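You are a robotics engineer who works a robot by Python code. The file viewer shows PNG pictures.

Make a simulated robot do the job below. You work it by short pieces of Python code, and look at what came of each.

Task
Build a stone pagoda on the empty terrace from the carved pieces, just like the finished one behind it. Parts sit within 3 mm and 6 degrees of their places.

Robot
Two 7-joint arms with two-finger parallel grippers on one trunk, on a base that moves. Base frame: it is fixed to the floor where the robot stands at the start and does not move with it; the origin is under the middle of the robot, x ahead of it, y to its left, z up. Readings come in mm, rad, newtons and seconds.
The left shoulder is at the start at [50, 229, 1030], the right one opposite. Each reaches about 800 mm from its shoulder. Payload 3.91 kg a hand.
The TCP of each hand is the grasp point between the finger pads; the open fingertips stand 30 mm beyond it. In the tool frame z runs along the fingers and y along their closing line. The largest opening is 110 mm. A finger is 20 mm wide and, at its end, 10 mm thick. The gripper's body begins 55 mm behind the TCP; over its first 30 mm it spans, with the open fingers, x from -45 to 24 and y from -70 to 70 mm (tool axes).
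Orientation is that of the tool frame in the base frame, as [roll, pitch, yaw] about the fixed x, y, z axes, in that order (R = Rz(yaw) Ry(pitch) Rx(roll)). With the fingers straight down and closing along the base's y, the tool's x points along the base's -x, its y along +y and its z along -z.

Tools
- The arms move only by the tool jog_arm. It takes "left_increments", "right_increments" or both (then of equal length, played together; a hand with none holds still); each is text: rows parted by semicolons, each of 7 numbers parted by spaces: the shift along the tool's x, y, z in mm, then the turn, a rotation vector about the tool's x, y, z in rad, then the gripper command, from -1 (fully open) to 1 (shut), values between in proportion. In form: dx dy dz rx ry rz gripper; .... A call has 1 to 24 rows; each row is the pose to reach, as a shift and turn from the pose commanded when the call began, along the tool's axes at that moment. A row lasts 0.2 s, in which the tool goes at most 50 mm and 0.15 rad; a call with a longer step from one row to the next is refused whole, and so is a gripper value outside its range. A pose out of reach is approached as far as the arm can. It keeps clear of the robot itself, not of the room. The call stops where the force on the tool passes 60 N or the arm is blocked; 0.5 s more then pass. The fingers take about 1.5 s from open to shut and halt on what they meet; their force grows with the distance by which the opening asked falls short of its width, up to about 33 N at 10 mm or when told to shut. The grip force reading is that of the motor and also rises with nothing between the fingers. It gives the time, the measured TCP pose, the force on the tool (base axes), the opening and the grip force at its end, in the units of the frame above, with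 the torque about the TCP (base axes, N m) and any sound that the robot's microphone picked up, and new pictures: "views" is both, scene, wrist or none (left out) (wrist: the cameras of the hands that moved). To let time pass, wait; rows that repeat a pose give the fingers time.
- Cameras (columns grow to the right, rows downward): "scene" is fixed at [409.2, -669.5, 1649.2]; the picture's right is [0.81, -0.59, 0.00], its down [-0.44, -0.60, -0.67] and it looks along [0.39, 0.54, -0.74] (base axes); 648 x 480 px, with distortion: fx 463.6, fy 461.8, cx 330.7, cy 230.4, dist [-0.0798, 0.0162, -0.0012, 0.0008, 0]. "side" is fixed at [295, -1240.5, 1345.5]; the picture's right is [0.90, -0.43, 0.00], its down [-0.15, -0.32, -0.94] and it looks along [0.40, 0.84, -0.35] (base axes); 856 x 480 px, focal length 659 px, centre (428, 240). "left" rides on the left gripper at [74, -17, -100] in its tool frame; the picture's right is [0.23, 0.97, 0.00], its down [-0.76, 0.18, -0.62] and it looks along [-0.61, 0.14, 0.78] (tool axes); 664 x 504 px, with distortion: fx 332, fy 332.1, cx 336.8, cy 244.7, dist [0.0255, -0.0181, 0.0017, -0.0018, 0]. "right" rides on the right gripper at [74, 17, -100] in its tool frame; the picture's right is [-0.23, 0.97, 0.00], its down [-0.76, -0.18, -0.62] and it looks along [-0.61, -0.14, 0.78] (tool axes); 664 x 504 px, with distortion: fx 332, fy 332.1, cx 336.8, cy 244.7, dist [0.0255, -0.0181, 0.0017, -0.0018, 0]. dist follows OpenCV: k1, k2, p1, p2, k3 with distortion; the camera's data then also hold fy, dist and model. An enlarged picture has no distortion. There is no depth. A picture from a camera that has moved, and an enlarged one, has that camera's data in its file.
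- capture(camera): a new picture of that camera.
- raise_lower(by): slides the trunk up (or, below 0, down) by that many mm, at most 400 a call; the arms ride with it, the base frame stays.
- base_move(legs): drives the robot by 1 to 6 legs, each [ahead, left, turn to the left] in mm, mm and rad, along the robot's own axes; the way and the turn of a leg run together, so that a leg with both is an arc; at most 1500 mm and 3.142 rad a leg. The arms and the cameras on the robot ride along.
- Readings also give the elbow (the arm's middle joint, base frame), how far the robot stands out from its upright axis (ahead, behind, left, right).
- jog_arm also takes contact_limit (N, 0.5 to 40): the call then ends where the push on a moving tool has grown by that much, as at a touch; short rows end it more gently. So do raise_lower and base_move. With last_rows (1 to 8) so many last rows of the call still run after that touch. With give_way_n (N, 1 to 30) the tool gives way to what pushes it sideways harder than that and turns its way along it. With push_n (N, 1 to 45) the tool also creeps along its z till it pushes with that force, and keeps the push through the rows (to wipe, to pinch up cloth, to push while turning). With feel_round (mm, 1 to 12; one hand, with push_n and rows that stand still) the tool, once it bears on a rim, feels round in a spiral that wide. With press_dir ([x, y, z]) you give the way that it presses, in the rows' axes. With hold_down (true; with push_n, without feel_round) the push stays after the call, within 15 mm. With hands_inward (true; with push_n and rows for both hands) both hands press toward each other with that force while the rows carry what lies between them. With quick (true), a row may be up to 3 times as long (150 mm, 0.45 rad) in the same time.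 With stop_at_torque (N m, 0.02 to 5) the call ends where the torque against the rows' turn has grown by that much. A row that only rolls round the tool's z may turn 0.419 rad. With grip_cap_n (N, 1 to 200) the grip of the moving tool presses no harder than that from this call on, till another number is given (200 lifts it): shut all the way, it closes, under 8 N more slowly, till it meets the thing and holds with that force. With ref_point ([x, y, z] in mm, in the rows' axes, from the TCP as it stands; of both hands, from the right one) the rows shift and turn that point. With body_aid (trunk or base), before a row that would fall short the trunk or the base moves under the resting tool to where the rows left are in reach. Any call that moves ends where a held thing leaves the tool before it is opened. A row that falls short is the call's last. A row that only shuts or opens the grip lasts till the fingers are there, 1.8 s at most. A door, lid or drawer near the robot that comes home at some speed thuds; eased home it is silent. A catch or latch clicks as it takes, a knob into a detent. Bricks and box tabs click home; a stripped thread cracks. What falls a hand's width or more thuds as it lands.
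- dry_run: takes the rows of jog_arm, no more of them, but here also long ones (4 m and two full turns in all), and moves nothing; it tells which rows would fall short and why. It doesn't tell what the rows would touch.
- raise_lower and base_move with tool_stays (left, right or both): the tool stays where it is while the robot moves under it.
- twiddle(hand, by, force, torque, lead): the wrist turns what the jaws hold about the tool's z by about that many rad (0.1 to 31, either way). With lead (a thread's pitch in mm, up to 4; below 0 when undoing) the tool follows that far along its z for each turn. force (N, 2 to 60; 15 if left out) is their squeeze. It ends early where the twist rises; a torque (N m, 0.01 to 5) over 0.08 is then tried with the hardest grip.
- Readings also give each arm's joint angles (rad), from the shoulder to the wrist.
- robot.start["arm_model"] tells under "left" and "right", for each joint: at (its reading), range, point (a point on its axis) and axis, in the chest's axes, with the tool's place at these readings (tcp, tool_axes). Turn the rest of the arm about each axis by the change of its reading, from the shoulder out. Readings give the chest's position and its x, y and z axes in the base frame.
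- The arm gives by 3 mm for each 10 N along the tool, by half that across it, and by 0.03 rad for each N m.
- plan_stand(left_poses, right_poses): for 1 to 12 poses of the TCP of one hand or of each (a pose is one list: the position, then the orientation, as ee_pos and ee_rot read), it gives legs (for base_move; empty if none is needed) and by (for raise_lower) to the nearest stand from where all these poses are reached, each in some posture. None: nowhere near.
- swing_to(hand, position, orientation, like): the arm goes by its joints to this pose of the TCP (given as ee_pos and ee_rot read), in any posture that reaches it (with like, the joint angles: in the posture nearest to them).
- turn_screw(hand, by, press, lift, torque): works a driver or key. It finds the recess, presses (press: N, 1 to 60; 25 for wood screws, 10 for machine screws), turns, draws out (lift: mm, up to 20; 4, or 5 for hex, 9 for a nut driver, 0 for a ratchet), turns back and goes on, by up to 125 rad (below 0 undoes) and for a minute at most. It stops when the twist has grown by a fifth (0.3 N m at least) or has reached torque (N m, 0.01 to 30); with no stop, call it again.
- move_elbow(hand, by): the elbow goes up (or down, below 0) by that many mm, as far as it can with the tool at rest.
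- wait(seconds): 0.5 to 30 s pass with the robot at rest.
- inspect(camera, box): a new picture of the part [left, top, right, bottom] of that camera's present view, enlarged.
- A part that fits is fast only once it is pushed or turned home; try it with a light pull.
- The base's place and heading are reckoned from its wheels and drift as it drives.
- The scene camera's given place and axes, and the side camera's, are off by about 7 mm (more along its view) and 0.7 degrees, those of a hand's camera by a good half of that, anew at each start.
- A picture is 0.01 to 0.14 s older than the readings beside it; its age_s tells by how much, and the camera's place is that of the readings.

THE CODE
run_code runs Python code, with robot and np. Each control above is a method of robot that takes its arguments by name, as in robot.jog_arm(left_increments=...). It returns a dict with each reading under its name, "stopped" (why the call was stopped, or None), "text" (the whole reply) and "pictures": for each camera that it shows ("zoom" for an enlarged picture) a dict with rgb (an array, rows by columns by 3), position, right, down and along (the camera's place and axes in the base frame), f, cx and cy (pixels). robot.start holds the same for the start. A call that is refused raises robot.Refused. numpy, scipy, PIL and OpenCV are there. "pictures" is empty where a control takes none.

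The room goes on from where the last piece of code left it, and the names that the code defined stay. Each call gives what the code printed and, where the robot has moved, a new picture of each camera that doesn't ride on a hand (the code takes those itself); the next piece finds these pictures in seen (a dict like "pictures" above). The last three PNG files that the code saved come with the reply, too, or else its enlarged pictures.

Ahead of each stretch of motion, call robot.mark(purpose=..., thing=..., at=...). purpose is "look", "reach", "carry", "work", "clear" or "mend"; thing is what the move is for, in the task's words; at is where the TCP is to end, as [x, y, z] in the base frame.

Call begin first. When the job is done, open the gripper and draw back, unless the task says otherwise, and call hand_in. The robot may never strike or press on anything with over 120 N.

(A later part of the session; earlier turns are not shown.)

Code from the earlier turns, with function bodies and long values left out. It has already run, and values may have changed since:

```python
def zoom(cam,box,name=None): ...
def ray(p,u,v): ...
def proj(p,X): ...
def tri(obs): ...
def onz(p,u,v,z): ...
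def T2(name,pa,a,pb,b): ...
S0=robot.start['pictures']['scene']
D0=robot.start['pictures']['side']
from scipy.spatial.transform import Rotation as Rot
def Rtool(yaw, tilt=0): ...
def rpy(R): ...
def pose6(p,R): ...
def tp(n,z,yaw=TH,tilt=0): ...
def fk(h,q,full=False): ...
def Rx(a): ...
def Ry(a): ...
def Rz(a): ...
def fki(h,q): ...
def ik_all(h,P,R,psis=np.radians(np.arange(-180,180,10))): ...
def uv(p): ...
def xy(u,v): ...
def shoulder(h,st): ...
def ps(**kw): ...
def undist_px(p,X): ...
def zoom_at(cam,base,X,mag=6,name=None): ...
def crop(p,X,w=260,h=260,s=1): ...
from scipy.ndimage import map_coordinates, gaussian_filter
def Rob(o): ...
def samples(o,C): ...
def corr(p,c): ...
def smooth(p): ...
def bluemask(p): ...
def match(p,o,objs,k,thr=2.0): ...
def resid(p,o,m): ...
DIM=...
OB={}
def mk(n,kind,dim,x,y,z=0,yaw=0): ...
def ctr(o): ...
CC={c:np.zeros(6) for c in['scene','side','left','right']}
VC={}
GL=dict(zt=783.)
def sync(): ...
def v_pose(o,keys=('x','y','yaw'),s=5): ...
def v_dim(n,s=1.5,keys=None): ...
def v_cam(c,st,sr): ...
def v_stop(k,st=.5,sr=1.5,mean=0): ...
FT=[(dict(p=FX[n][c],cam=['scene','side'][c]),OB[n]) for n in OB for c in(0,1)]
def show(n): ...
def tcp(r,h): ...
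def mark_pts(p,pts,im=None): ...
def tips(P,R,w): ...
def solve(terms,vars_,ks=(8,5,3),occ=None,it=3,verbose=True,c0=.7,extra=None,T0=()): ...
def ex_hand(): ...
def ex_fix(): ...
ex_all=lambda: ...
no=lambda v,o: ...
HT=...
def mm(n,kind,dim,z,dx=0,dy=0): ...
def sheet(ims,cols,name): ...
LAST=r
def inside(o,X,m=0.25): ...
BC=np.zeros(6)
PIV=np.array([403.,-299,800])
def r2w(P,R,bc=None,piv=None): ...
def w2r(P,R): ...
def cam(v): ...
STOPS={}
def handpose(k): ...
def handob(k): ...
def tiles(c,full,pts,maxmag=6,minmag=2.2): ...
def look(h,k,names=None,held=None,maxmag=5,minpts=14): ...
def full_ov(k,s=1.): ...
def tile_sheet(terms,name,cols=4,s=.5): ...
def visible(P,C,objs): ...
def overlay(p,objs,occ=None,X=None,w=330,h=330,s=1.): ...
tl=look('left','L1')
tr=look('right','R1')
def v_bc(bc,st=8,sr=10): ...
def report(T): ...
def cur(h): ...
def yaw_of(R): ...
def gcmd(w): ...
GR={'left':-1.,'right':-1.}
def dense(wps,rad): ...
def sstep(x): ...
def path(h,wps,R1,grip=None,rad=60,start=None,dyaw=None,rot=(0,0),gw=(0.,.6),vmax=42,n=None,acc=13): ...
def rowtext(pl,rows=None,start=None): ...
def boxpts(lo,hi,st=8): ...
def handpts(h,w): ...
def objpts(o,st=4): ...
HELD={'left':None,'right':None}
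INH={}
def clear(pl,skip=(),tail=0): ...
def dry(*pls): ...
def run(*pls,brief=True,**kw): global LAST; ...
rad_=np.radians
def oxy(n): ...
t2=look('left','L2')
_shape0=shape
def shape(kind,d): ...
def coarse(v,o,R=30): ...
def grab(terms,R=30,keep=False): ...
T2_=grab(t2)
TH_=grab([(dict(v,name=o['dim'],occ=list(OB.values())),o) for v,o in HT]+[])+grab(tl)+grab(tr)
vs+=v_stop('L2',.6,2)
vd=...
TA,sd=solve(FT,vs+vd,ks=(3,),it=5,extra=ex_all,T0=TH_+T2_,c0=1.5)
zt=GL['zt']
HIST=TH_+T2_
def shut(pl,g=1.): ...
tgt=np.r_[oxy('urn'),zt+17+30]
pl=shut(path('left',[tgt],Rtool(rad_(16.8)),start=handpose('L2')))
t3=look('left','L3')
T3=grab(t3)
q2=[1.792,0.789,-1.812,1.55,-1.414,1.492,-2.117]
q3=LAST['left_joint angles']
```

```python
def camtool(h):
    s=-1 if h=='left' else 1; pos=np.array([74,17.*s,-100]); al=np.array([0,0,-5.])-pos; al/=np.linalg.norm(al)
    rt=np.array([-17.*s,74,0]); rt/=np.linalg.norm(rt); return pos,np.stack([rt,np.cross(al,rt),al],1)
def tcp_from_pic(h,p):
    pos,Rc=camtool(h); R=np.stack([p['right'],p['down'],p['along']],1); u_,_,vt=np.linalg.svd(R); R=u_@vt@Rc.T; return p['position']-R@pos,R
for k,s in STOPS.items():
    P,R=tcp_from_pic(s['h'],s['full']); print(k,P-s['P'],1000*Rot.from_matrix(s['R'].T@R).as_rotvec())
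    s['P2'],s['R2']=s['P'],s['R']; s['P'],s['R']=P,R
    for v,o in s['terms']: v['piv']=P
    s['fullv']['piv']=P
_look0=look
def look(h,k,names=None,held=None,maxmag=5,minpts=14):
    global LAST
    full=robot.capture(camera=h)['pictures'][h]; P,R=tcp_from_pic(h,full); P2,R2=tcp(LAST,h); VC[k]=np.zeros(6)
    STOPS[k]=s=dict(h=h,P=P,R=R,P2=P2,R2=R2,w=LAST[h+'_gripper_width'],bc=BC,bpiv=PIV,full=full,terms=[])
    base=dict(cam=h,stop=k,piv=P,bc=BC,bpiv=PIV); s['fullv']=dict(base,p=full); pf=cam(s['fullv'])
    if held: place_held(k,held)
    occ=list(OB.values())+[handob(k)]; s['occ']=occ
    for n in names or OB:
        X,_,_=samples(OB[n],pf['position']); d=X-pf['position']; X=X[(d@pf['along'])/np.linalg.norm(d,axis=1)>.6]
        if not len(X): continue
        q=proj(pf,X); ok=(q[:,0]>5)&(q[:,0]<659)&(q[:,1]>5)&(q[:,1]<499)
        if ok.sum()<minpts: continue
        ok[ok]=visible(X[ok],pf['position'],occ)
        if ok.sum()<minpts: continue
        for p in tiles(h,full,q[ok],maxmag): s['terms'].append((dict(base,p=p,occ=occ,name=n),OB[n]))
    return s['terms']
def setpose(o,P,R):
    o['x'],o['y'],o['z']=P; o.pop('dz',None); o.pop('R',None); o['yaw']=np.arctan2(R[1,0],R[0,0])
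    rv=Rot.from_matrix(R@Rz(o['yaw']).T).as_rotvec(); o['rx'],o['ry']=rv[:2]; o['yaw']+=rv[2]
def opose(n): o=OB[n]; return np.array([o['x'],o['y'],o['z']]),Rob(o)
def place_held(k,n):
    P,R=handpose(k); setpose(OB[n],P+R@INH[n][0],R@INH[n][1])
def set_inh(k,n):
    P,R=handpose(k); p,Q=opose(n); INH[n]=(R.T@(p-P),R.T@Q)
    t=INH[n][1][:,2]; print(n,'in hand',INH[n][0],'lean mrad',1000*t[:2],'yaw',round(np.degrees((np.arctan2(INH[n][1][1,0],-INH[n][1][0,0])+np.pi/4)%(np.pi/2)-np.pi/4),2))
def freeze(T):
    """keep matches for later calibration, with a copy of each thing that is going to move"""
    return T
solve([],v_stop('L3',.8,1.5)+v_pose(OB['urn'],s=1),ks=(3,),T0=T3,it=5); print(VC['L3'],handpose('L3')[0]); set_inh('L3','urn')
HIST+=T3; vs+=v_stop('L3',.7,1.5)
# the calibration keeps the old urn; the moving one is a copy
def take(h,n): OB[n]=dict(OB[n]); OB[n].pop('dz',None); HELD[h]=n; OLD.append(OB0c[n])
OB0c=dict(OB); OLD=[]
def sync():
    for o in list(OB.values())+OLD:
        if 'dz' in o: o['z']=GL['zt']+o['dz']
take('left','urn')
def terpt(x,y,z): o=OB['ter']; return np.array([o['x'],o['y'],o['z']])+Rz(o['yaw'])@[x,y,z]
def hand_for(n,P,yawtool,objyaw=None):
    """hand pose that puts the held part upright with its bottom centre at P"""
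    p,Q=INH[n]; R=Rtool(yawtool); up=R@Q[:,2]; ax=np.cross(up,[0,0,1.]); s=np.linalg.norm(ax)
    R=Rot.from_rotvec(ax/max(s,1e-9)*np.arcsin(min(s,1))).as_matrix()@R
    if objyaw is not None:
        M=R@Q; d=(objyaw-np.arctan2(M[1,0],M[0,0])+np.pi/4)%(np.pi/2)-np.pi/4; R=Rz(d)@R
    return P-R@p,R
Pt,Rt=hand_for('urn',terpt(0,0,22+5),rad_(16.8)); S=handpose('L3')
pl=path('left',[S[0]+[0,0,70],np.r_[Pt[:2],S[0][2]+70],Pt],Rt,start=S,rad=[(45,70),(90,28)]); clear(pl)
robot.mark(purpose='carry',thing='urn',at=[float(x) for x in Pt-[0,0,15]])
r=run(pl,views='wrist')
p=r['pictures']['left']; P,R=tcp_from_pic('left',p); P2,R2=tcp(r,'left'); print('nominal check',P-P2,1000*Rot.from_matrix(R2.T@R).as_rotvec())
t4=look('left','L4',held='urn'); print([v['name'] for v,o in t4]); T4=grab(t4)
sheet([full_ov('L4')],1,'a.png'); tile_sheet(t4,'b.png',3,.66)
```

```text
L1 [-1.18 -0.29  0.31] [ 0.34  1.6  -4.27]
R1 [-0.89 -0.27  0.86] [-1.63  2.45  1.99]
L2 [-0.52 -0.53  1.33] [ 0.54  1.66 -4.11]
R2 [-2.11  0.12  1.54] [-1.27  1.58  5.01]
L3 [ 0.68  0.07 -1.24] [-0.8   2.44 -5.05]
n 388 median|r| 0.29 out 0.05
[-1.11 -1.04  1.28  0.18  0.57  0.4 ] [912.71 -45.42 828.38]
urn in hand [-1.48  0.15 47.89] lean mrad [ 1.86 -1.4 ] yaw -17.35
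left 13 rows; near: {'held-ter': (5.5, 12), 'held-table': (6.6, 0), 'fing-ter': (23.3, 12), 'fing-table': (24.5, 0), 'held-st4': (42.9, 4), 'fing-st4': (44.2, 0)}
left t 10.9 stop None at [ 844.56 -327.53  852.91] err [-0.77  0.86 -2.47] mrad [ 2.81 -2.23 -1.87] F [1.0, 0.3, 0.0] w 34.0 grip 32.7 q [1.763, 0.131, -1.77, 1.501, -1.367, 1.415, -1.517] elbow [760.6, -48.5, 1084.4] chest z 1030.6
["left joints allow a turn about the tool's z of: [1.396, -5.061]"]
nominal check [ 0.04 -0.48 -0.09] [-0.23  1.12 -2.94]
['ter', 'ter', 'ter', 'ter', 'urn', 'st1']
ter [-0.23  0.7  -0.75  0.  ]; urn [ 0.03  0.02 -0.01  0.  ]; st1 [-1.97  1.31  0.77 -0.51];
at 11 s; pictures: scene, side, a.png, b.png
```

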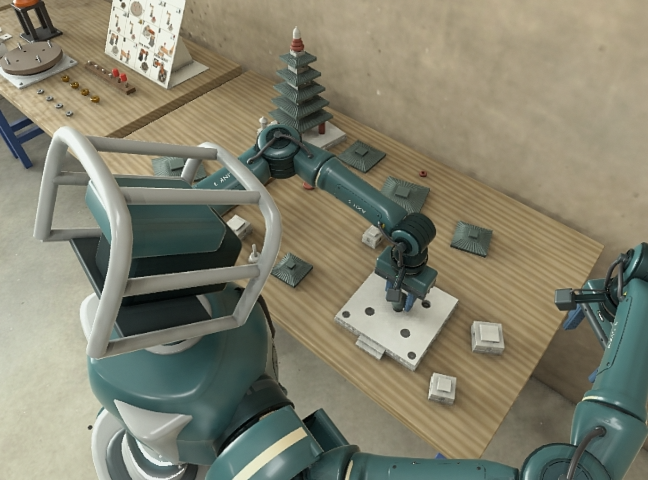

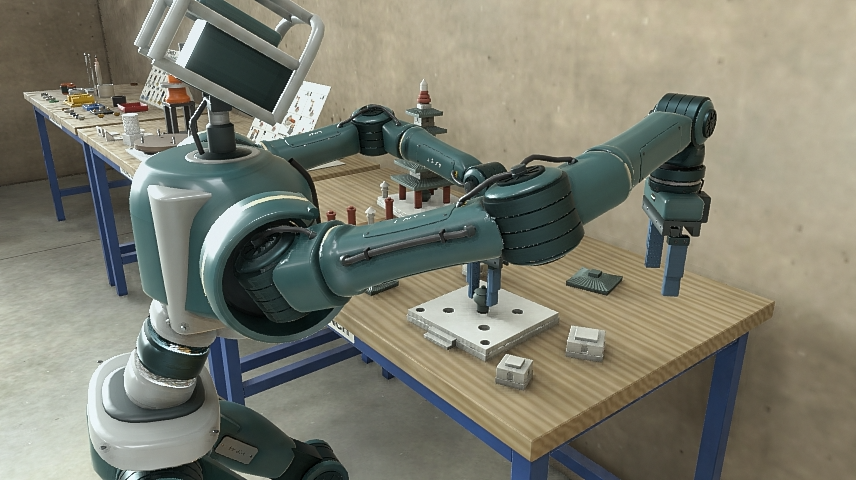

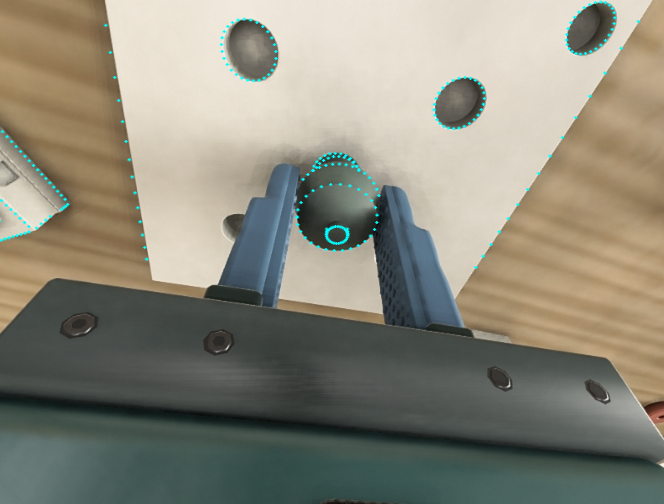

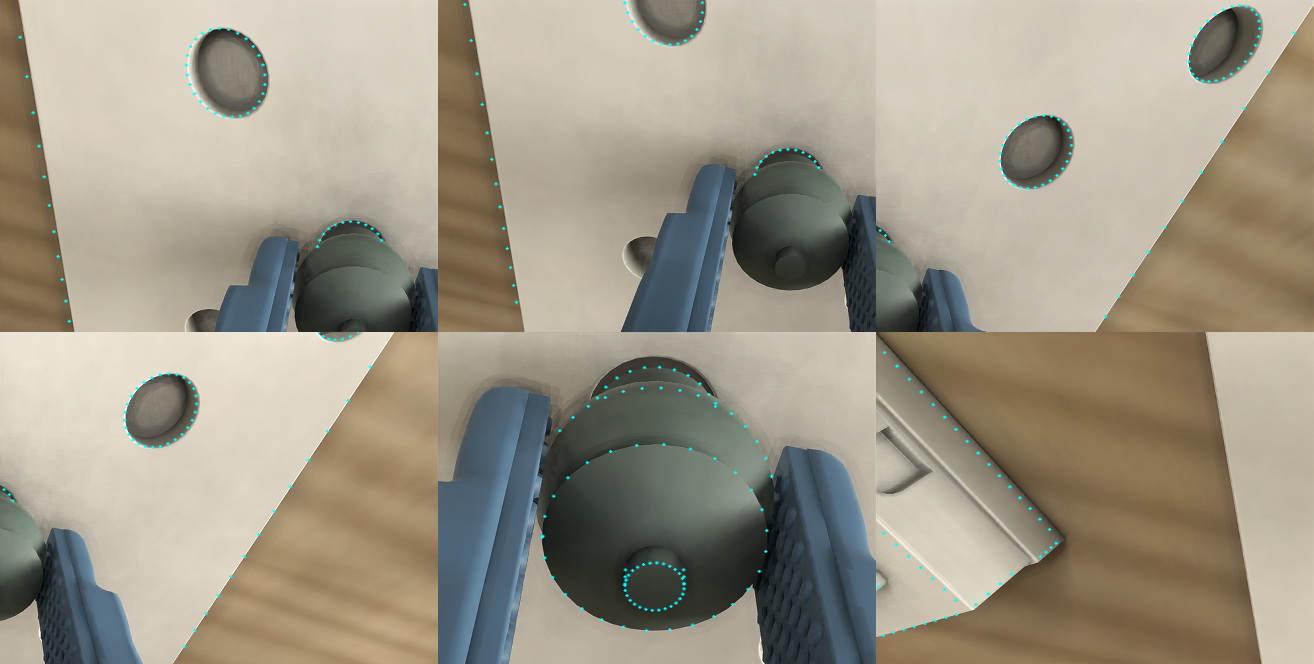

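```python
CT={'left':[],'right':[]}
def add_ct(r,h):
    p=r['pictures'][h]; P,R=tcp(r,h); CT[h].append((R.T@(p['position']-P),R.T@np.stack([p['right'],p['down'],p['along']],1)))
add_ct(r,'left'); print(CT['left'][0][0]); print(np.array2string(CT['left'][0][1],precision=4))
def camtool(h):
    M=np.diag([1.,-1,1]); o='left' if h=='right' else 'right'
    L=CT[h]+[(M@p,M@R@np.diag([-1.,1,1])) for p,R in CT[o]]
    u_,_,vt=np.linalg.svd(np.mean([R for p,R in L],0)); return np.mean([p for p,R in L],0),u_@vt
def refresh():
    for k,s in STOPS.items():
        s['P'],s['R']=tcp_from_pic(s['h'],s['full'])
refresh()
solve([],v_stop('L3',.8,1.5),ks=(3,),T0=[t for t in T3 if t[0]['name']!='urn'],it=4)
tt=[t for t in t4 if t[0]['name']=='ter']; tu=[t for t in t4 if t[0]['name']=='urn']
TT,sd=solve(tt,v_stop('L4',1.2,2)+v_dim('ter',.3,['rp','rl','rc','a']),ks=(8,5,3),T0=[],it=3); print(VC['L4'],sd,DIM['ter'])
place_held('L4','urn'); TU,sd=solve(tu,v_pose(OB['urn'],('x','y','z','rx','ry'),1),ks=(6,3)); print(sd); set_inh('L4','urn')
print('urn - socket',opose('urn')[0]-terpt(0,0,22), 'hand',handpose('L4')[0],STOPS['L4']['P'],STOPS['L4']['P2'])
ps_=zoom_at('side',D0,terpt(0,0,35),6); v=dict(p=ps_,cam='side',occ=[OB['ter'],OB['urn'],handob('L4')],name='urn')
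sheet([overlay(cam(v),[OB['urn'],OB['ter']],v['occ'],terpt(0,0,40),1000,700,3)],1,'a.png')
tile_sheet(t4[:5],'b.png',3,.66)
```

```text
[ 73.93 -17.71 -99.98]
[[ 0.2268 -0.7615 -0.6072]
 [ 0.974   0.177   0.1418]
 [-0.0004 -0.6235  0.7818]]
n 309 median|r| 0.34 out 0.05
n 210 median|r| 0.18 out 0.04
[ 0.06 -0.64  0.65 -0.41 -0.89  0.6 ] [0.09 0.1  0.13 1.16 1.36 0.55 0.03 0.05 0.07 0.09] {'a': np.float64(95.87148577877318), 'h': np.float64(21.586576337153517), 'p': np.float64(43.9865661039951), 'rp': np.float64(10.526358487888004), 'rl': np.float64(8.585084043447571), 'l': np.float64(79.97625790936735), 'rc': np.float64(11.562283760206167)}
n 80 median|r| 0.25 out 0.06
[0.12 0.11 0.18 0.   0.  ]
urn in hand [-1.36 -0.2  47.97] lean mrad [ 1.1  -4.08] yaw -17.35
urn - socket [-0.57 -0.03  3.11] hand [ 844.62 -328.17  853.57] [ 847.1 -332.9  853. ] [ 847.1 -332.9  853. ]
at 11 s; pictures: a.png, b.png
```

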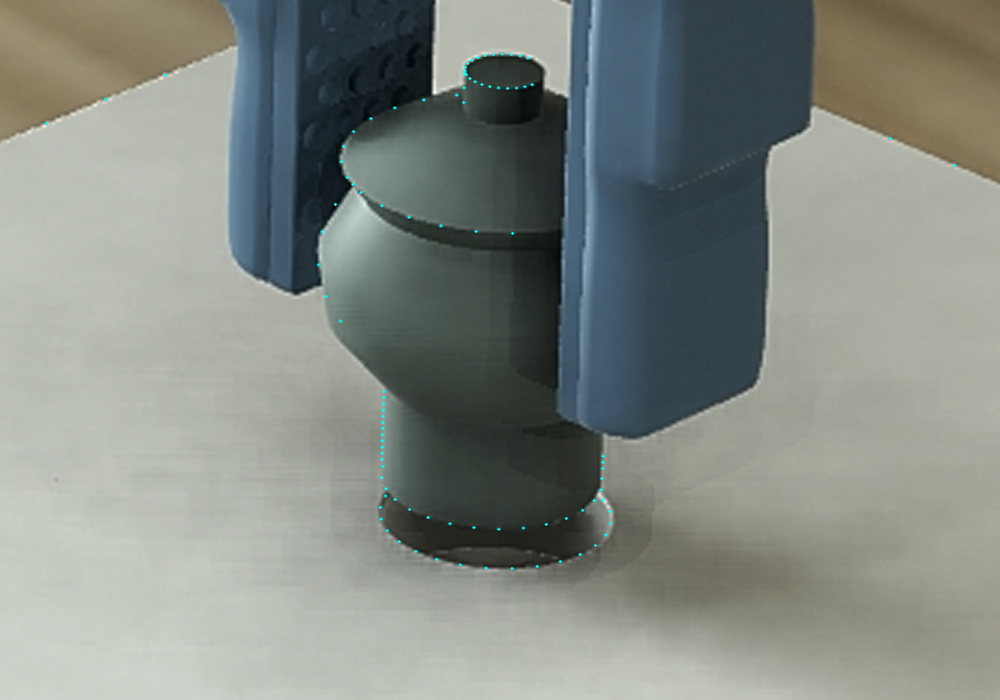

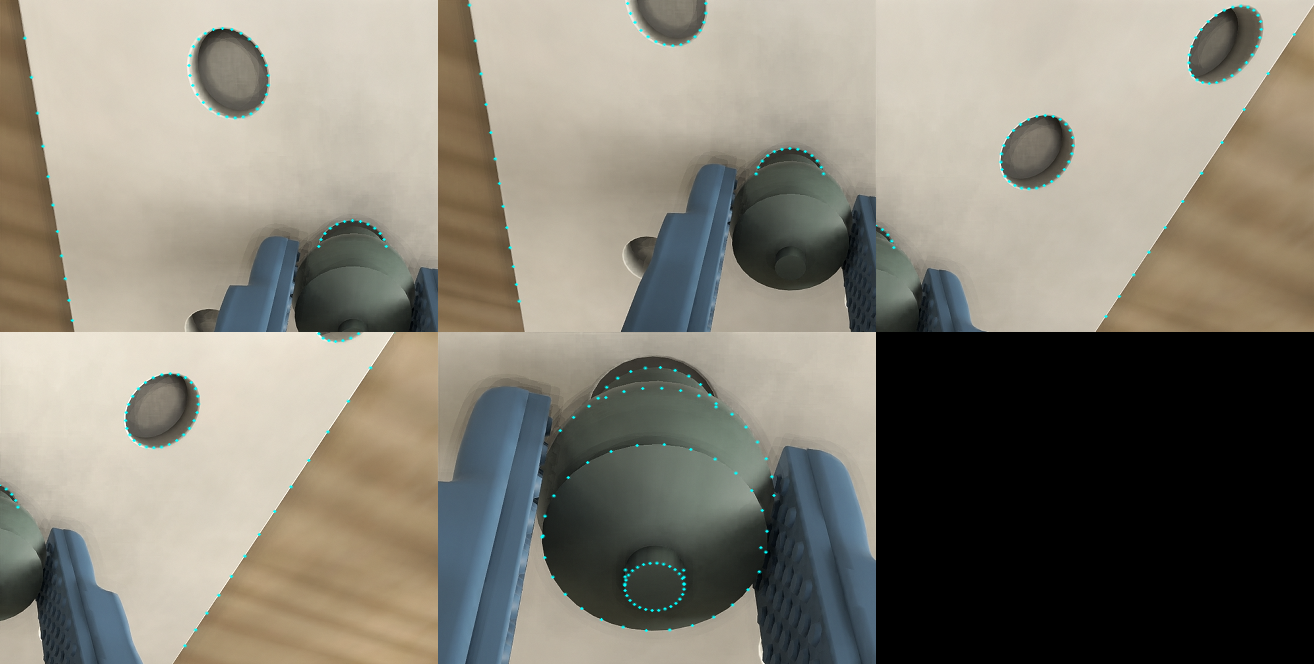

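```python
def lower(h,k,n,seat,rim,objyaw=None,limit=5,over=1.5,step=4,level=True):
    """from the hover: line up above the rim, then go straight down to the seat"""
    S=handpose(k); Pt,Rt=hand_for(n,seat,yaw_of(S[1]),objyaw) if level else (seat-S[1]@INH[n][0],S[1])
    now=opose(n)[0][2]-seat[2]; z1=max(now-2,min(now,rim+1.5)); rows=[(Pt+[0,0,z1],Rt,GR[h])]
    N=int(np.ceil((z1+over)/step)); rows+=[(Pt+[0,0,z1-(z1+over)*(i+1)/N],Rt,GR[h]) for i in range(N)]
    pl=dict(h=h,start=S,rows=rows); print('shift',Pt-S[0],'turn mrad',1000*Rot.from_matrix(Rt@S[1].T).as_rotvec())
    return run(pl,contact_limit=limit,views='wrist'),Pt
r,Pt=lower('left','L4','urn',terpt(0,0,12),10); add_ct(r,'left')
t5=look('left','L5',['ter','urn'],held='urn')
def locate(k,terms,ref,held=None,st=1.2,hs=.5):
    tt=[t for t in terms if t[0]['name'] in ref]; T=grab(tt,R=24)
    solve([],v_stop(k,st,2),ks=(3,),T0=T,it=4,verbose=False,c0=2); TT,sd=solve(tt,v_stop(k,st,2),ks=(4,3),it=2); print('stop',VC[k],'sd',sd)
    if held:
        place_held(k,held); tu=[t for t in terms if t[0]['name']==held]
        TU,sd=solve(tu,v_pose(OB[held],('x','y','z','yaw','rx','ry'),hs),ks=(8,5,3),it=2); set_inh(k,held)
    return TT
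locate('L5',t5,['ter'],'urn'); print('urn - seat',opose('urn')[0]-terpt(0,0,12))
```

```text
shift [  0.65   0.26 -13.11] turn mrad [-4.75  1.63 -0.  ]
left t 12.2 stop None at [ 845.37 -326.93  840.31] err [0.1  0.98 1.35] mrad [-4.69  3.62 -3.58] F [-0.6, -0.1, -0.5] w 34.0 grip 33.4 q [1.738, 0.134, -1.782, 1.501, -1.382, 1.393, -1.522] elbow [757.9, -49.4, 1076.1] chest z 1030.7
["left joints allow a turn about the tool's z of: [1.396, -4.887]"]
ter [-0.87  0.59  0.4  -0.08]; 
n 171 median|r| 0.22 out 0.06
stop [ 0.84 -0.64 -0.37  0.95 -0.97  1.28] sd [0.06 0.08 0.07 1.13 1.23 0.54]
n 68 median|r| 0.14 out 0.04
urn in hand [-1.08 -0.03 47.77] lean mrad [-0.91 -2.58] yaw -17.35
urn - seat [ 0.18  0.42 -0.08]
at 12 s; pictures: scene, side, 190_zoom.png, 191_zoom.png, 192_zoom.png
```

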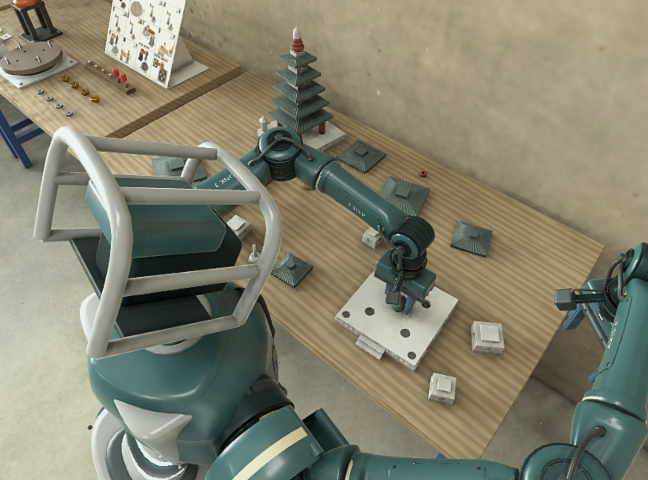

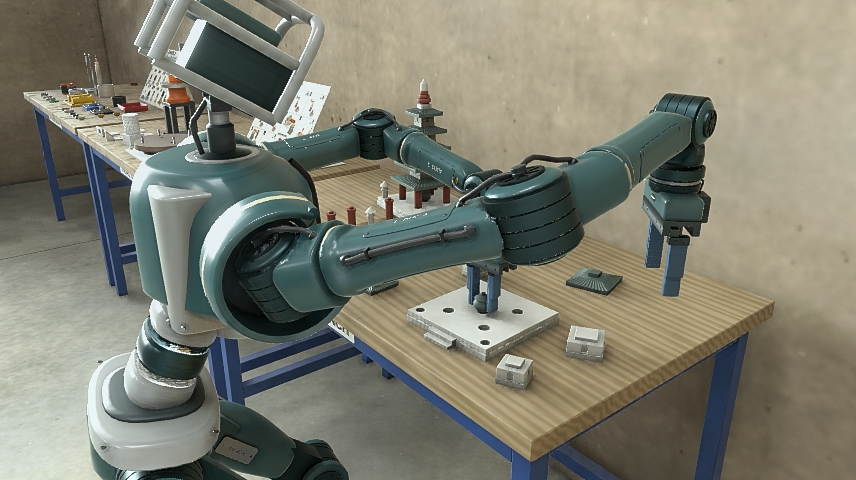

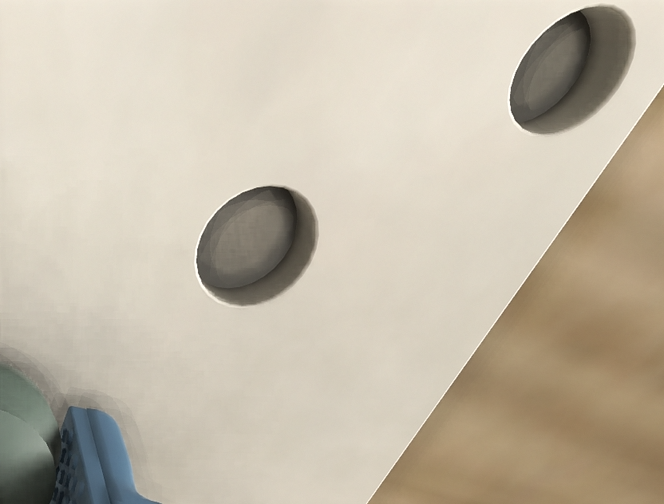

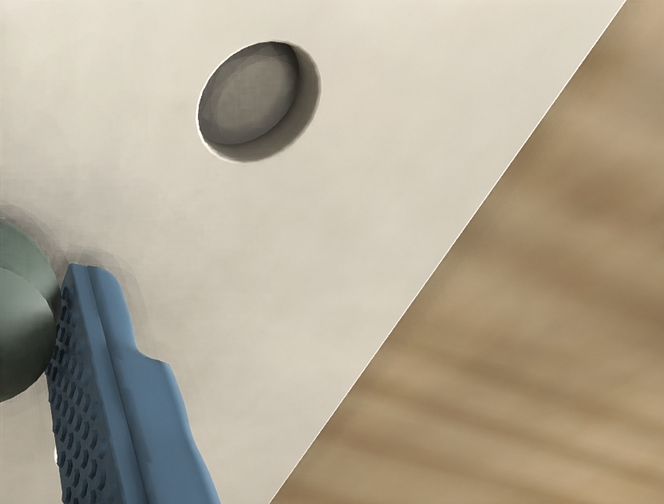

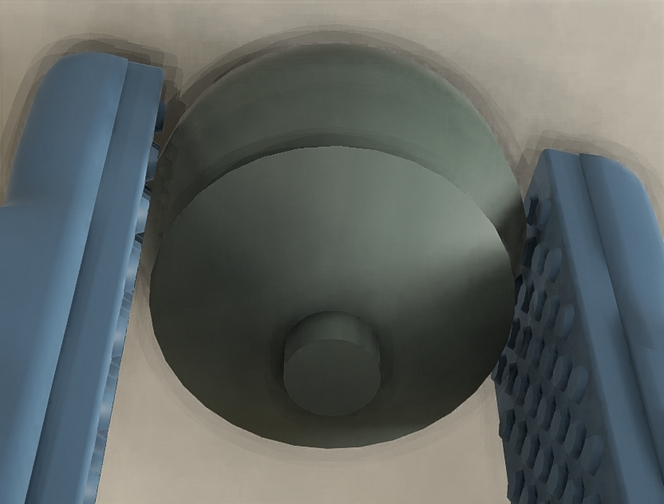

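```python
NS=[5]
def key(h): NS[0]+=1; return h[0].upper()+str(NS[0])
LASTK={'left':'L5','right':None}
def here(h):
    return handpose(LASTK[h]) if LASTK[h] else cur(h)
def go(*pls,**kw):
    r=run(*pls,views='wrist',**kw)
    for pl in pls: add_ct(r,pl['h']); LASTK[pl['h']]=None
    return r
def see(h,names=None,held=None,**kw):
    k=key(h); t=look(h,k,names,held,**kw); LASTK[h]=k; return k,t
def fl(P): return [round(float(x),1) for x in P]
def release(h,thing,w,rise):
    S=here(h); n=HELD[h]; g=gcmd(w); GR[h]=g; HELD[h]=None
    pl=path(h,[S[0]+[0,0,rise]],S[1],start=S); pl['rows'].insert(0,(S[0],S[1],g))
    robot.mark(purpose='clear',thing=thing,at=fl(pl['rows'][-1][0])); r=go(pl); return r
def reach_plan(h,n,yaw,tip,w,cruise,dyaw=None,via=None,R=None,rad=None,gw=(0,.6)):
    S=here(h); R=Rtool(rad_(yaw)) if R is None else R; tgt=np.r_[oxy(n),OB[n]['z']+tip]-30*R[:,2]; zc=zt+cruise+30
    wps=([S[0]+[0,0,zc-S[0][2]]] if zc>S[0][2]+8 else [])+list(via or [])+[np.r_[tgt[:2],zc],tgt]
    rr=[(60,60)]*(len(wps)-2)+[(110,max(zc-tgt[2]-(DIM[OB[n]['dim']]['H']-tip)-4,10))]
    pl=path(h,wps,R,grip=gcmd(w),start=S,rad=rad or rr,dyaw=dyaw,rot=(0,zc-tgt[2]),gw=gw); clear(pl); return pl
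def settle(n,z):
    o=OB[n]; o['z']=z; o['rx']=o['ry']=0.
release('left','urn',52,42); settle('urn',zt+12)
pl=reach_plan('left','p4',35,42,46,110); dry(pl)
```

```text
left t 13.8 stop None at [ 845.96 -328.34  882.01] err [ 0.03 -0.92 -0.17] mrad [-1.3   0.25 -2.22] F [0.5, 0.1, -1.3] w 52.3 grip 0.0 q [1.801, 0.141, -1.726, 1.491, -1.326, 1.464, -1.532] elbow [755.8, -45.4, 1096.3] chest z 1030.6
["left joints allow a turn about the tool's z of: [1.396, -5.061]"]
left 19 rows; near: {'fing-p4': (11.1, 17.5), 'fing-L2': (28.8, 17.5), 'fing-urn': (29.5, 0), 'fing-rack': (31.3, 18), 'fing-model': (35.6, 18), 'body-model': (38.5, 18)}
every row is in reach
at 14 s; pictures: scene, side
```

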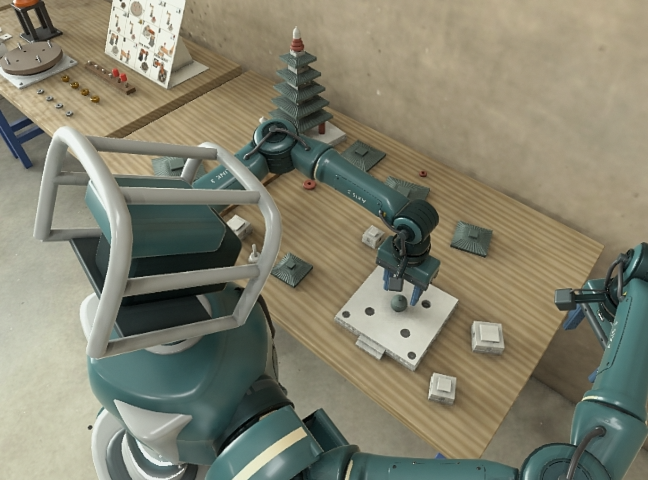

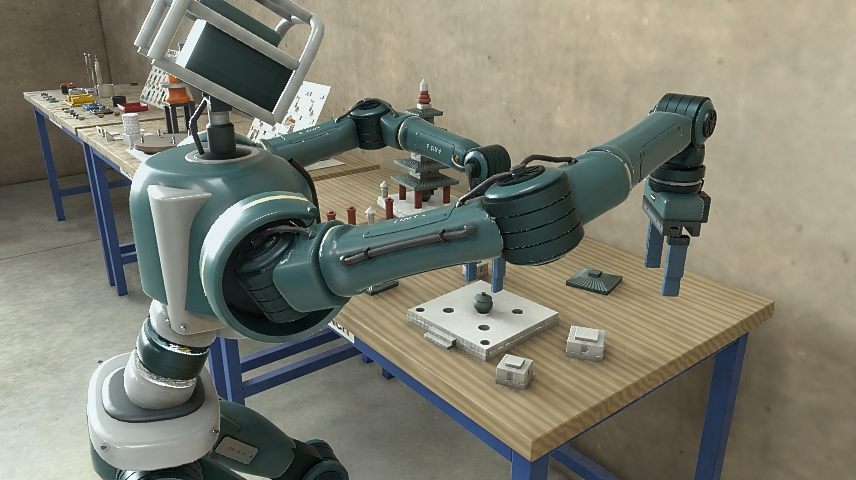

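```python
CMD={h:cur(h) for h in('left','right')}; NC={'left':2,'right':1}
def fuse(h,P,R,a):
    Pc,Rc=CMD[h]; CMD[h]=(Pc+a*(P-Pc),Rot.from_rotvec(a*Rot.from_matrix(R@Rc.T).as_rotvec()).as_matrix()@Rc)
def go(*pls,**kw):
    r=run(*pls,views='wrist',**kw)
    for pl in pls:
        h=pl['h']; add_ct(r,h); LASTK[h]=None; P0_,R0=pl['start']; P1,R1,_=pl['rows'][-1]; Pc,Rc=CMD[h]
        CMD[h]=(Pc+Rc@R0.T@(P1-P0_),Rc@R0.T@R1); P,R=cur(h)
        if r['stopped']: CMD[h]=(P,R); NC[h]=1
        else:
            print('   vs tracked aim',P-CMD[h][0],1000*Rot.from_matrix(R@CMD[h][1].T).as_rotvec()); NC[h]+=1
            if 'contact_limit' not in kw: fuse(h,P,R,max(1/NC[h],.3))
    return r
def here(h): return CMD[h]
def actual(h): return handpose(LASTK[h]) if LASTK[h] else cur(h)
def do_reach(pl,thing):
    robot.mark(purpose='reach',thing=thing,at=fl(pl['rows'][-1][0])); return go(pl)
pl=reach_plan('left','p4',35,42,46,110); do_reach(pl,'pillar')
k,t=see('left'); print([v['name'] for v,o in t]); T=grab(t)
sheet([full_ov(k)],1,'a.png'); tile_sheet(t,'b.png',3,.66)
```

```text
left 19 rows; near: {'fing-p4': (11.1, 17.5), 'fing-L2': (28.8, 17.5), 'fing-urn': (29.5, 0), 'fing-rack': (31.3, 18), 'fing-model': (35.6, 18), 'body-model': (38.5, 18)}
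left t 17.9 stop None at [895.4  227.05 857.96] err [1.92 1.58 1.47] mrad [ 1.38  0.84 -2.52] F [0.5, 0.5, -0.3] w 45.9 grip 0.1 q [1.777, 1.143, -1.827, 1.161, -1.466, 1.543, -2.529] elbow [598.7, 205.4, 1055.6] chest z 1029.8
["left joints allow a turn about the tool's z of: [0.349, -5.411]"]
   vs tracked aim [1.92 1.58 1.47] [ 1.38  0.84 -2.52]
['p4', 'L2', 'ring1', 'ring2', 'roof3']
p4 [ 1.04  0.59 -0.02  0.  ]; L2 [ 1.31  0.89 -0.98  0.  ]; ring1 [ 1.01  1.31 -0.21  0.  ]; ring2 [0.08 1.58 0.31 0.  ]; roof3 [ 0.24  0.77  0.03 -0.14];
at 18 s; pictures: scene, side, a.png, b.png
```

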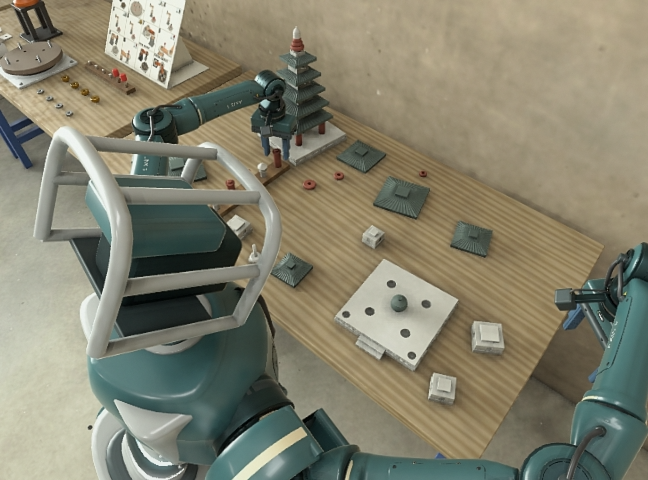

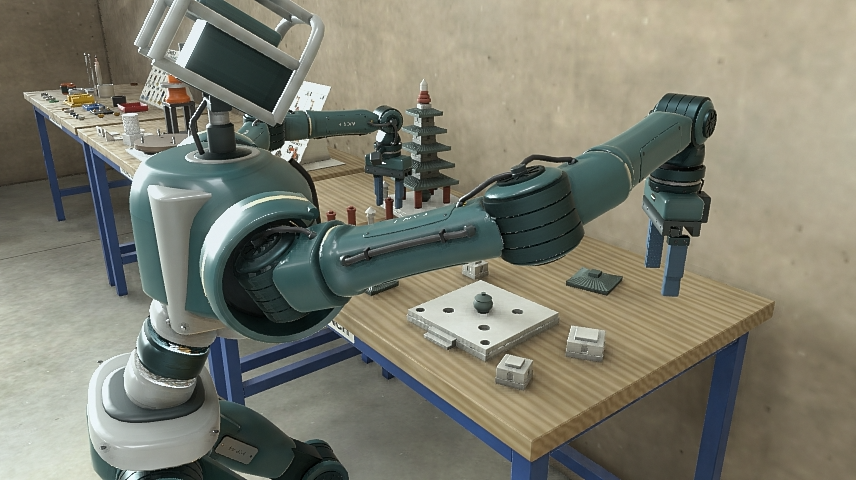

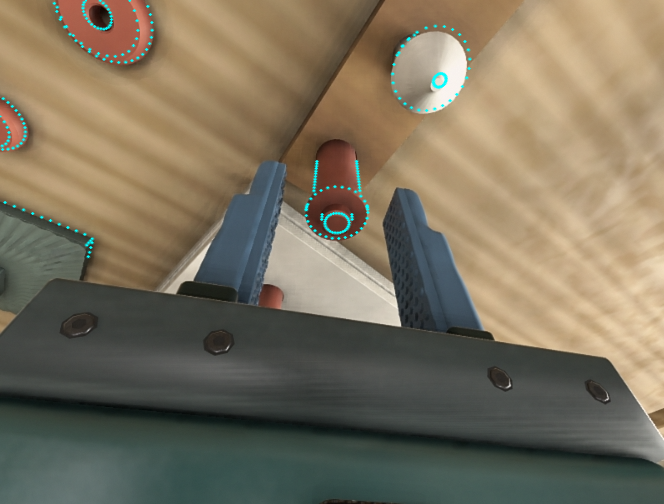

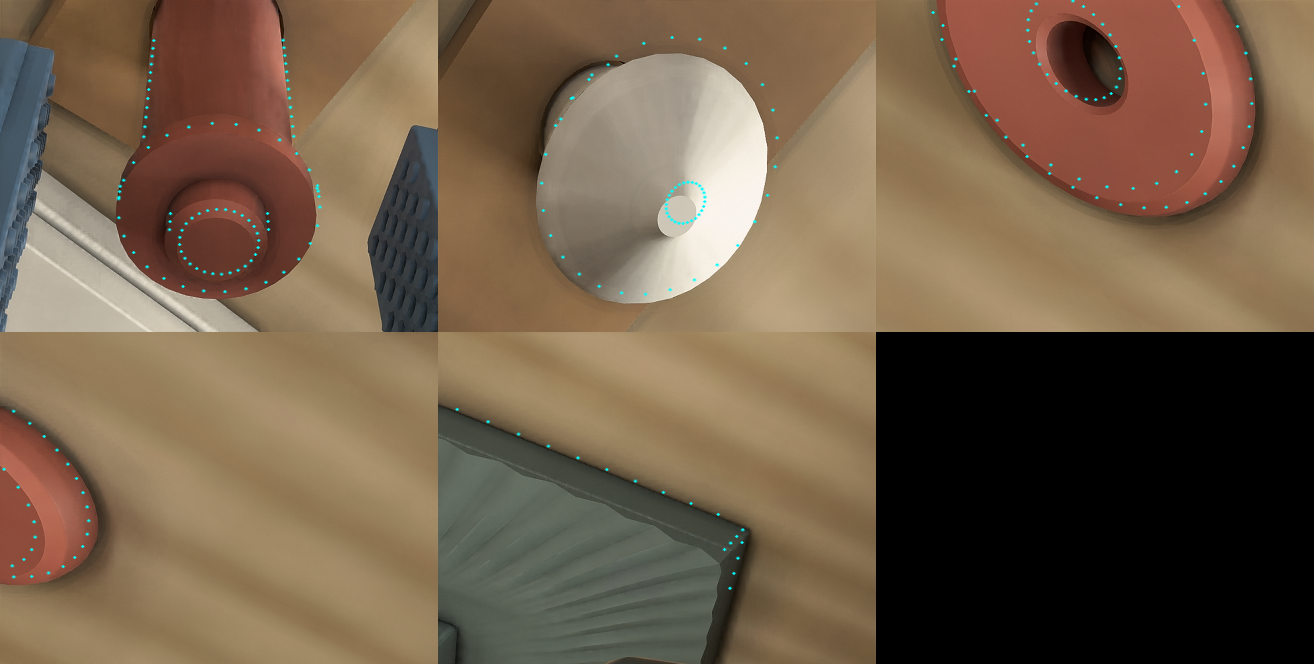

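```python
_shape1=shape
def shape(kind,d):
    E,S=_shape1(kind,d)
    if kind=='pil':
        E=[('sil',d['r'],16,d['r2'],d['H']-12)]+E[1:]+[('circ',d['r0'],1.,0,0),('sil',d['r0'],1.5,d['r'],15),('circ',d['rt'],d['H'],0,0)]
        S=[('rev',[(d['r0']-1,0),(d['r0'],1),(d['r'],16),(d['r2'],d['H']-8),(d['rc'],d['H']-4),(d['rc'],d['H'])]),S[1]]
    if kind=='lan':
        E=E+[('circ',d['r'],1.,0,0),('sil',d['r'],1.5,d['r'],15)]
    return E,S
DIM['pil'].update(r=10.,r2=9.5,r0=10.)
# old matches keep their indices, as the new edges are appended
RK=dict(kind='rack',x=756.5,y=195.5,z=zt,yaw=rad_(12.65))
_inside1=inside
def inside(o,X,m=0.25):
    if o['kind']!='rack': return _inside1(o,X,m)
    L=(X-[o['x'],o['y'],o['z']])@Rz(o['yaw']); return (abs(L[...,0])<166)&(abs(L[...,1])<23)&(L[...,2]<17)
_look1=look
def look(h,k,*a,**kw):
    t=_look1(h,k,*a,**kw); STOPS[k]['occ'].append(RK); return t
STOPS[k]['occ'].append(RK)
def survey(k,t,T,n,calib=True):
    """place the hand among the things it sees; the thing to grip is free"""
    global HIST,vs
    ob={id(o):o for v,o in t}.values(); vv=v_stop(k,.9,1.5)
    for o in ob: vv+=v_pose(o,s=.35)
    solve([],vv,ks=(3,),T0=T,it=4,c0=2,verbose=False); TT,sd=solve(t,v_stop(k,.9,1.5)+v_pose(OB[n],s=.5)+([(OB[n],'dz',None,.4,lambda v,o:o is OB[n])] if OB[n]['kind'] in('pil','lan') else []),ks=(5,3),it=2)
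    print('stop',VC[k]); HIST+=TT; vs+=v_stop(k,.7,1.5); set_inh(k,n)
survey(k,t,T,'p4')
def close_plan(h,n,k,tip,maxfix=3):
    """small line-up with the part while the fingers shut"""
    P,R=handpose(k); p,Q=INH[n]; d=np.array([p[0],p[1],0]) if tip is None else p+Q@[0,0,tip]-[0,0,30]
    d=np.where(np.abs(d)>[1.0,.35,.5],d,0); dy=0
    if OB[n]['kind'] in('sto','roof','mast'):
        dy=(OB[n]['yaw']-yaw_of(R)+np.pi/4)%(np.pi/2)-np.pi/4; dy=dy if abs(dy)>.008 else 0
    Pc,Rc=here(h); P1=Pc+Rc@d; R1=Rz(dy)@Rc; print('line-up',d,dy)
    rows=[(P1,R1,1.)] if not(d.any() or dy) else [(P1,R1,GR[h]+.02),(P1,R1,1.)]
    R2=Rz(dy)@R; po,Ro=opose(n); p=R2.T@(po-P-R@d); p[1]=0; INH[n]=(p,R2.T@Ro)
    return dict(h=h,start=(Pc,Rc),rows=rows)
def carry_plan(h,n,P,yaw,cruise,objyaw=None,dyaw=None,up=20,via=None,down=None,R=None,rad=None):
    """cruise: height of the part's bottom over the table; up: straight rise before it swings away"""
    S=here(h); Pt,Rt=hand_for(n,P,rad_(yaw),objyaw); off=Pt[2]-P[2]; zc=zt+cruise+off
    wps=[np.r_[S[0][:2],zc]]+list(via or [])+[np.r_[Pt[:2],zc],Pt]
    rr=[(max(zc-S[0][2]-up,5),90)]+[(60,60)]*len(via or [])+[(100,down or max(zc-Pt[2]-6,5))]
    pl=path(h,wps,Rt,start=S,rad=rad or rr,dyaw=dyaw,rot=(up+5,12)); clear(pl); return pl
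def grip(h,n,k,thing,tip=None):
    pl=close_plan(h,n,k,tip); robot.mark(purpose='reach',thing=thing,at=fl(pl['rows'][-1][0])); r=go(pl); take(h,n); return r
grip('left','p4',k,'pillar')
pl=carry_plan('left','p4',terpt(44,-44,22+6),16.8,80,up=18); dry(pl)
```

```text
n 265 median|r| 0.44 out 0.08
stop [-1.11 -0.91  0.53 -0.89  0.23  0.03]
p4 in hand [ 1.02 -0.43 74.24] lean mrad [ 0.13 -0.54] yaw -34.85
line-up [ 1.02 -0.43  0.  ] 0
left t 18.8 stop None at [895.2  226.15 858.96] err [1.67 1.09 1.98] mrad [ 0.92  0.56 -1.68] F [0.2, 0.2, 0.2] w 22.8 grip 32.9 q [1.778, 1.147, -1.827, 1.171, -1.468, 1.543, -2.522] elbow [595.8, 205.6, 1054.7] chest z 1029.8
["left joints allow a turn about the tool's z of: [0.349, -5.411]"]
   vs tracked aim [1.67 1.09 1.98] [ 0.92  0.56 -1.68]
left 20 rows; near: {'held-rack': (1.7, 0), 'held-ter': (6.5, 19), 'held-table': (9.8, 0), 'fing-L2': (29.8, 0), 'held-L2': (32.7, 1.5), 'held-urn': (33.9, 16.5), 'fing-urn': (34.8, 19), 'fing-rack': (39.3, 0), 'body-model': (39.4, 0), 'held-model': (40.0, 0.5), 'fing-model': (44.9, 0)}
every row is in reach
at 19 s; pictures: scene, side
```

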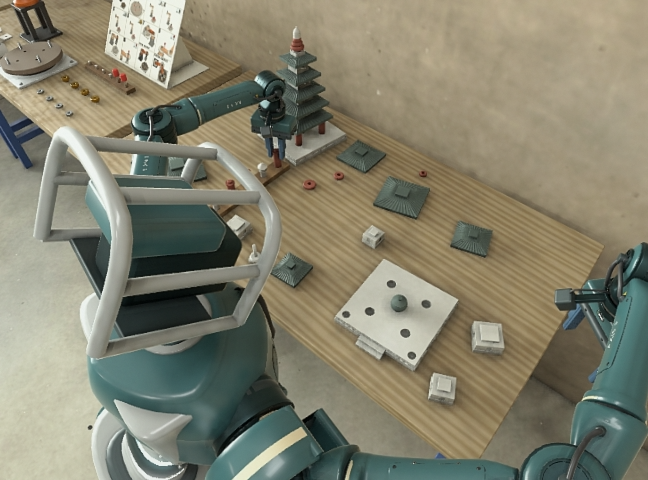

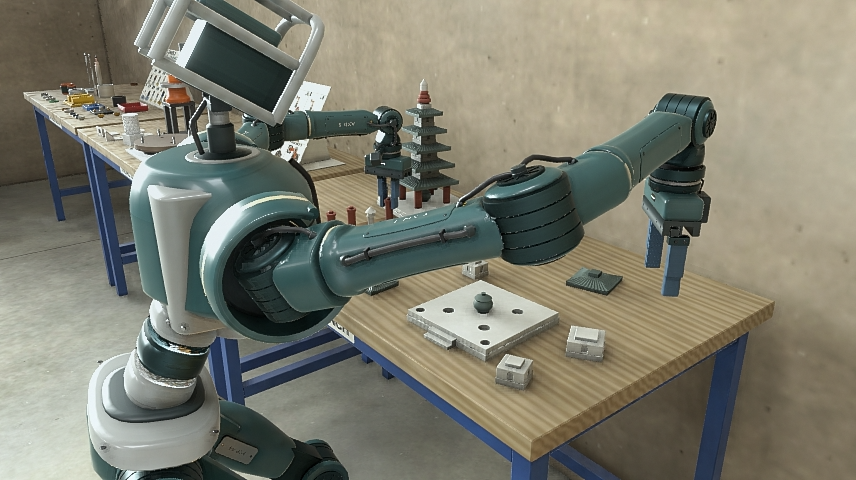

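```python
def do_carry(pl,thing,drop):
    robot.mark(purpose='carry',thing=thing,at=fl(pl['rows'][-1][0]-[0,0,drop])); return go(pl)
def locate(k,terms,ref,held=None,st=1.0,hs=.6,free=()):
    tt=[t for t in terms if t[0]['name'] in ref]; T=grab(tt,R=24)
    vv=v_stop(k,st,1.5)
    for n in free: vv+=v_pose(OB[n],s=.5)
    solve([],vv,ks=(3,),T0=T,it=4,verbose=False,c0=2); TT,sd=solve(tt,vv,ks=(4,3),it=2); print('stop',VC[k],'sd',sd[:6])
    if held:
        place_held(k,held); tu=[t for t in terms if t[0]['name']==held]; grab(tu,R=20,keep=True); z0=(handpose(k)[0]+handpose(k)[1]@INH[held][0])[2]
        o=OB[held]; vv=v_pose(o,('x','y','yaw','rx','ry'),2)+[(o,'z',z0,hs,lambda v,oo:oo is o)]
        TU,sd=solve(tu,vv,ks=(8,5,3),it=2); print('sd',sd); set_inh(k,held)
    return TT
do_carry(pl,'pillar',16)
k,t=see('left',['ter','urn','p4'],held='p4'); TT=locate(k,t,['ter'],'p4')
print('offset',opose('p4')[0]-terpt(44,-44,22),1000*OB['p4']['rx'],1000*OB['p4']['ry'])
def side_check(ns,X,k,s=3,w=900,h=600,c='side'):
    p=zoom_at(c,D0 if c=='side' else S0,X,6); v=dict(p=p,cam=c,occ=list(OB.values())+[handob(k)],name=ns[0])
    return overlay(cam(v),[OB[n] for n in ns],v['occ'],X,w,h,s),v
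im,v=side_check(['p4','ter'],terpt(44,-44,55),k,2,600,600)
sheet([im,overlay(cam(t[-1][0]),[OB['p4'],OB['ter']],t[-1][0]['occ'])],2,'a.png')
```

```text
left t 23.2 stop None at [ 900.36 -357.65  881.32] err [-1.14 -0.41 -1.41] mrad [5.31 0.34 3.14] F [0.2, 0.5, -0.1] w 22.8 grip 32.6 q [1.773, -0.038, -1.749, 1.115, -1.309, 1.501, -1.719] elbow [757.1, -102.6, 1086.9] chest z 1030.3
["left joints allow a turn about the tool's z of: [1.222, -4.887]"]
   vs tracked aim [-1.14 -0.41 -1.41] [5.31 0.34 3.14]
ter [-0.52 -0.88 -0.7  -0.03]; 
n 213 median|r| 0.22 out 0.01
stop [ 0.48  0.84  0.65  0.85 -0.6   0.36] sd [0.14 0.12 0.14 1.16 1.23 0.83]
p4 [0.55 0.05 0.34 0.  ]; 
n 122 median|r| 0.29 out 0.12
sd [0.12 0.08 0.   0.   0.26]
p4 in hand [-0.67 -0.18 74.44] lean mrad [-3.14  4.68] yaw -34.85
offset [ 0.79 -0.81  3.98] -1.487271459940434 2.0390993258648846
at 23 s; pictures: scene, side, a.png
```

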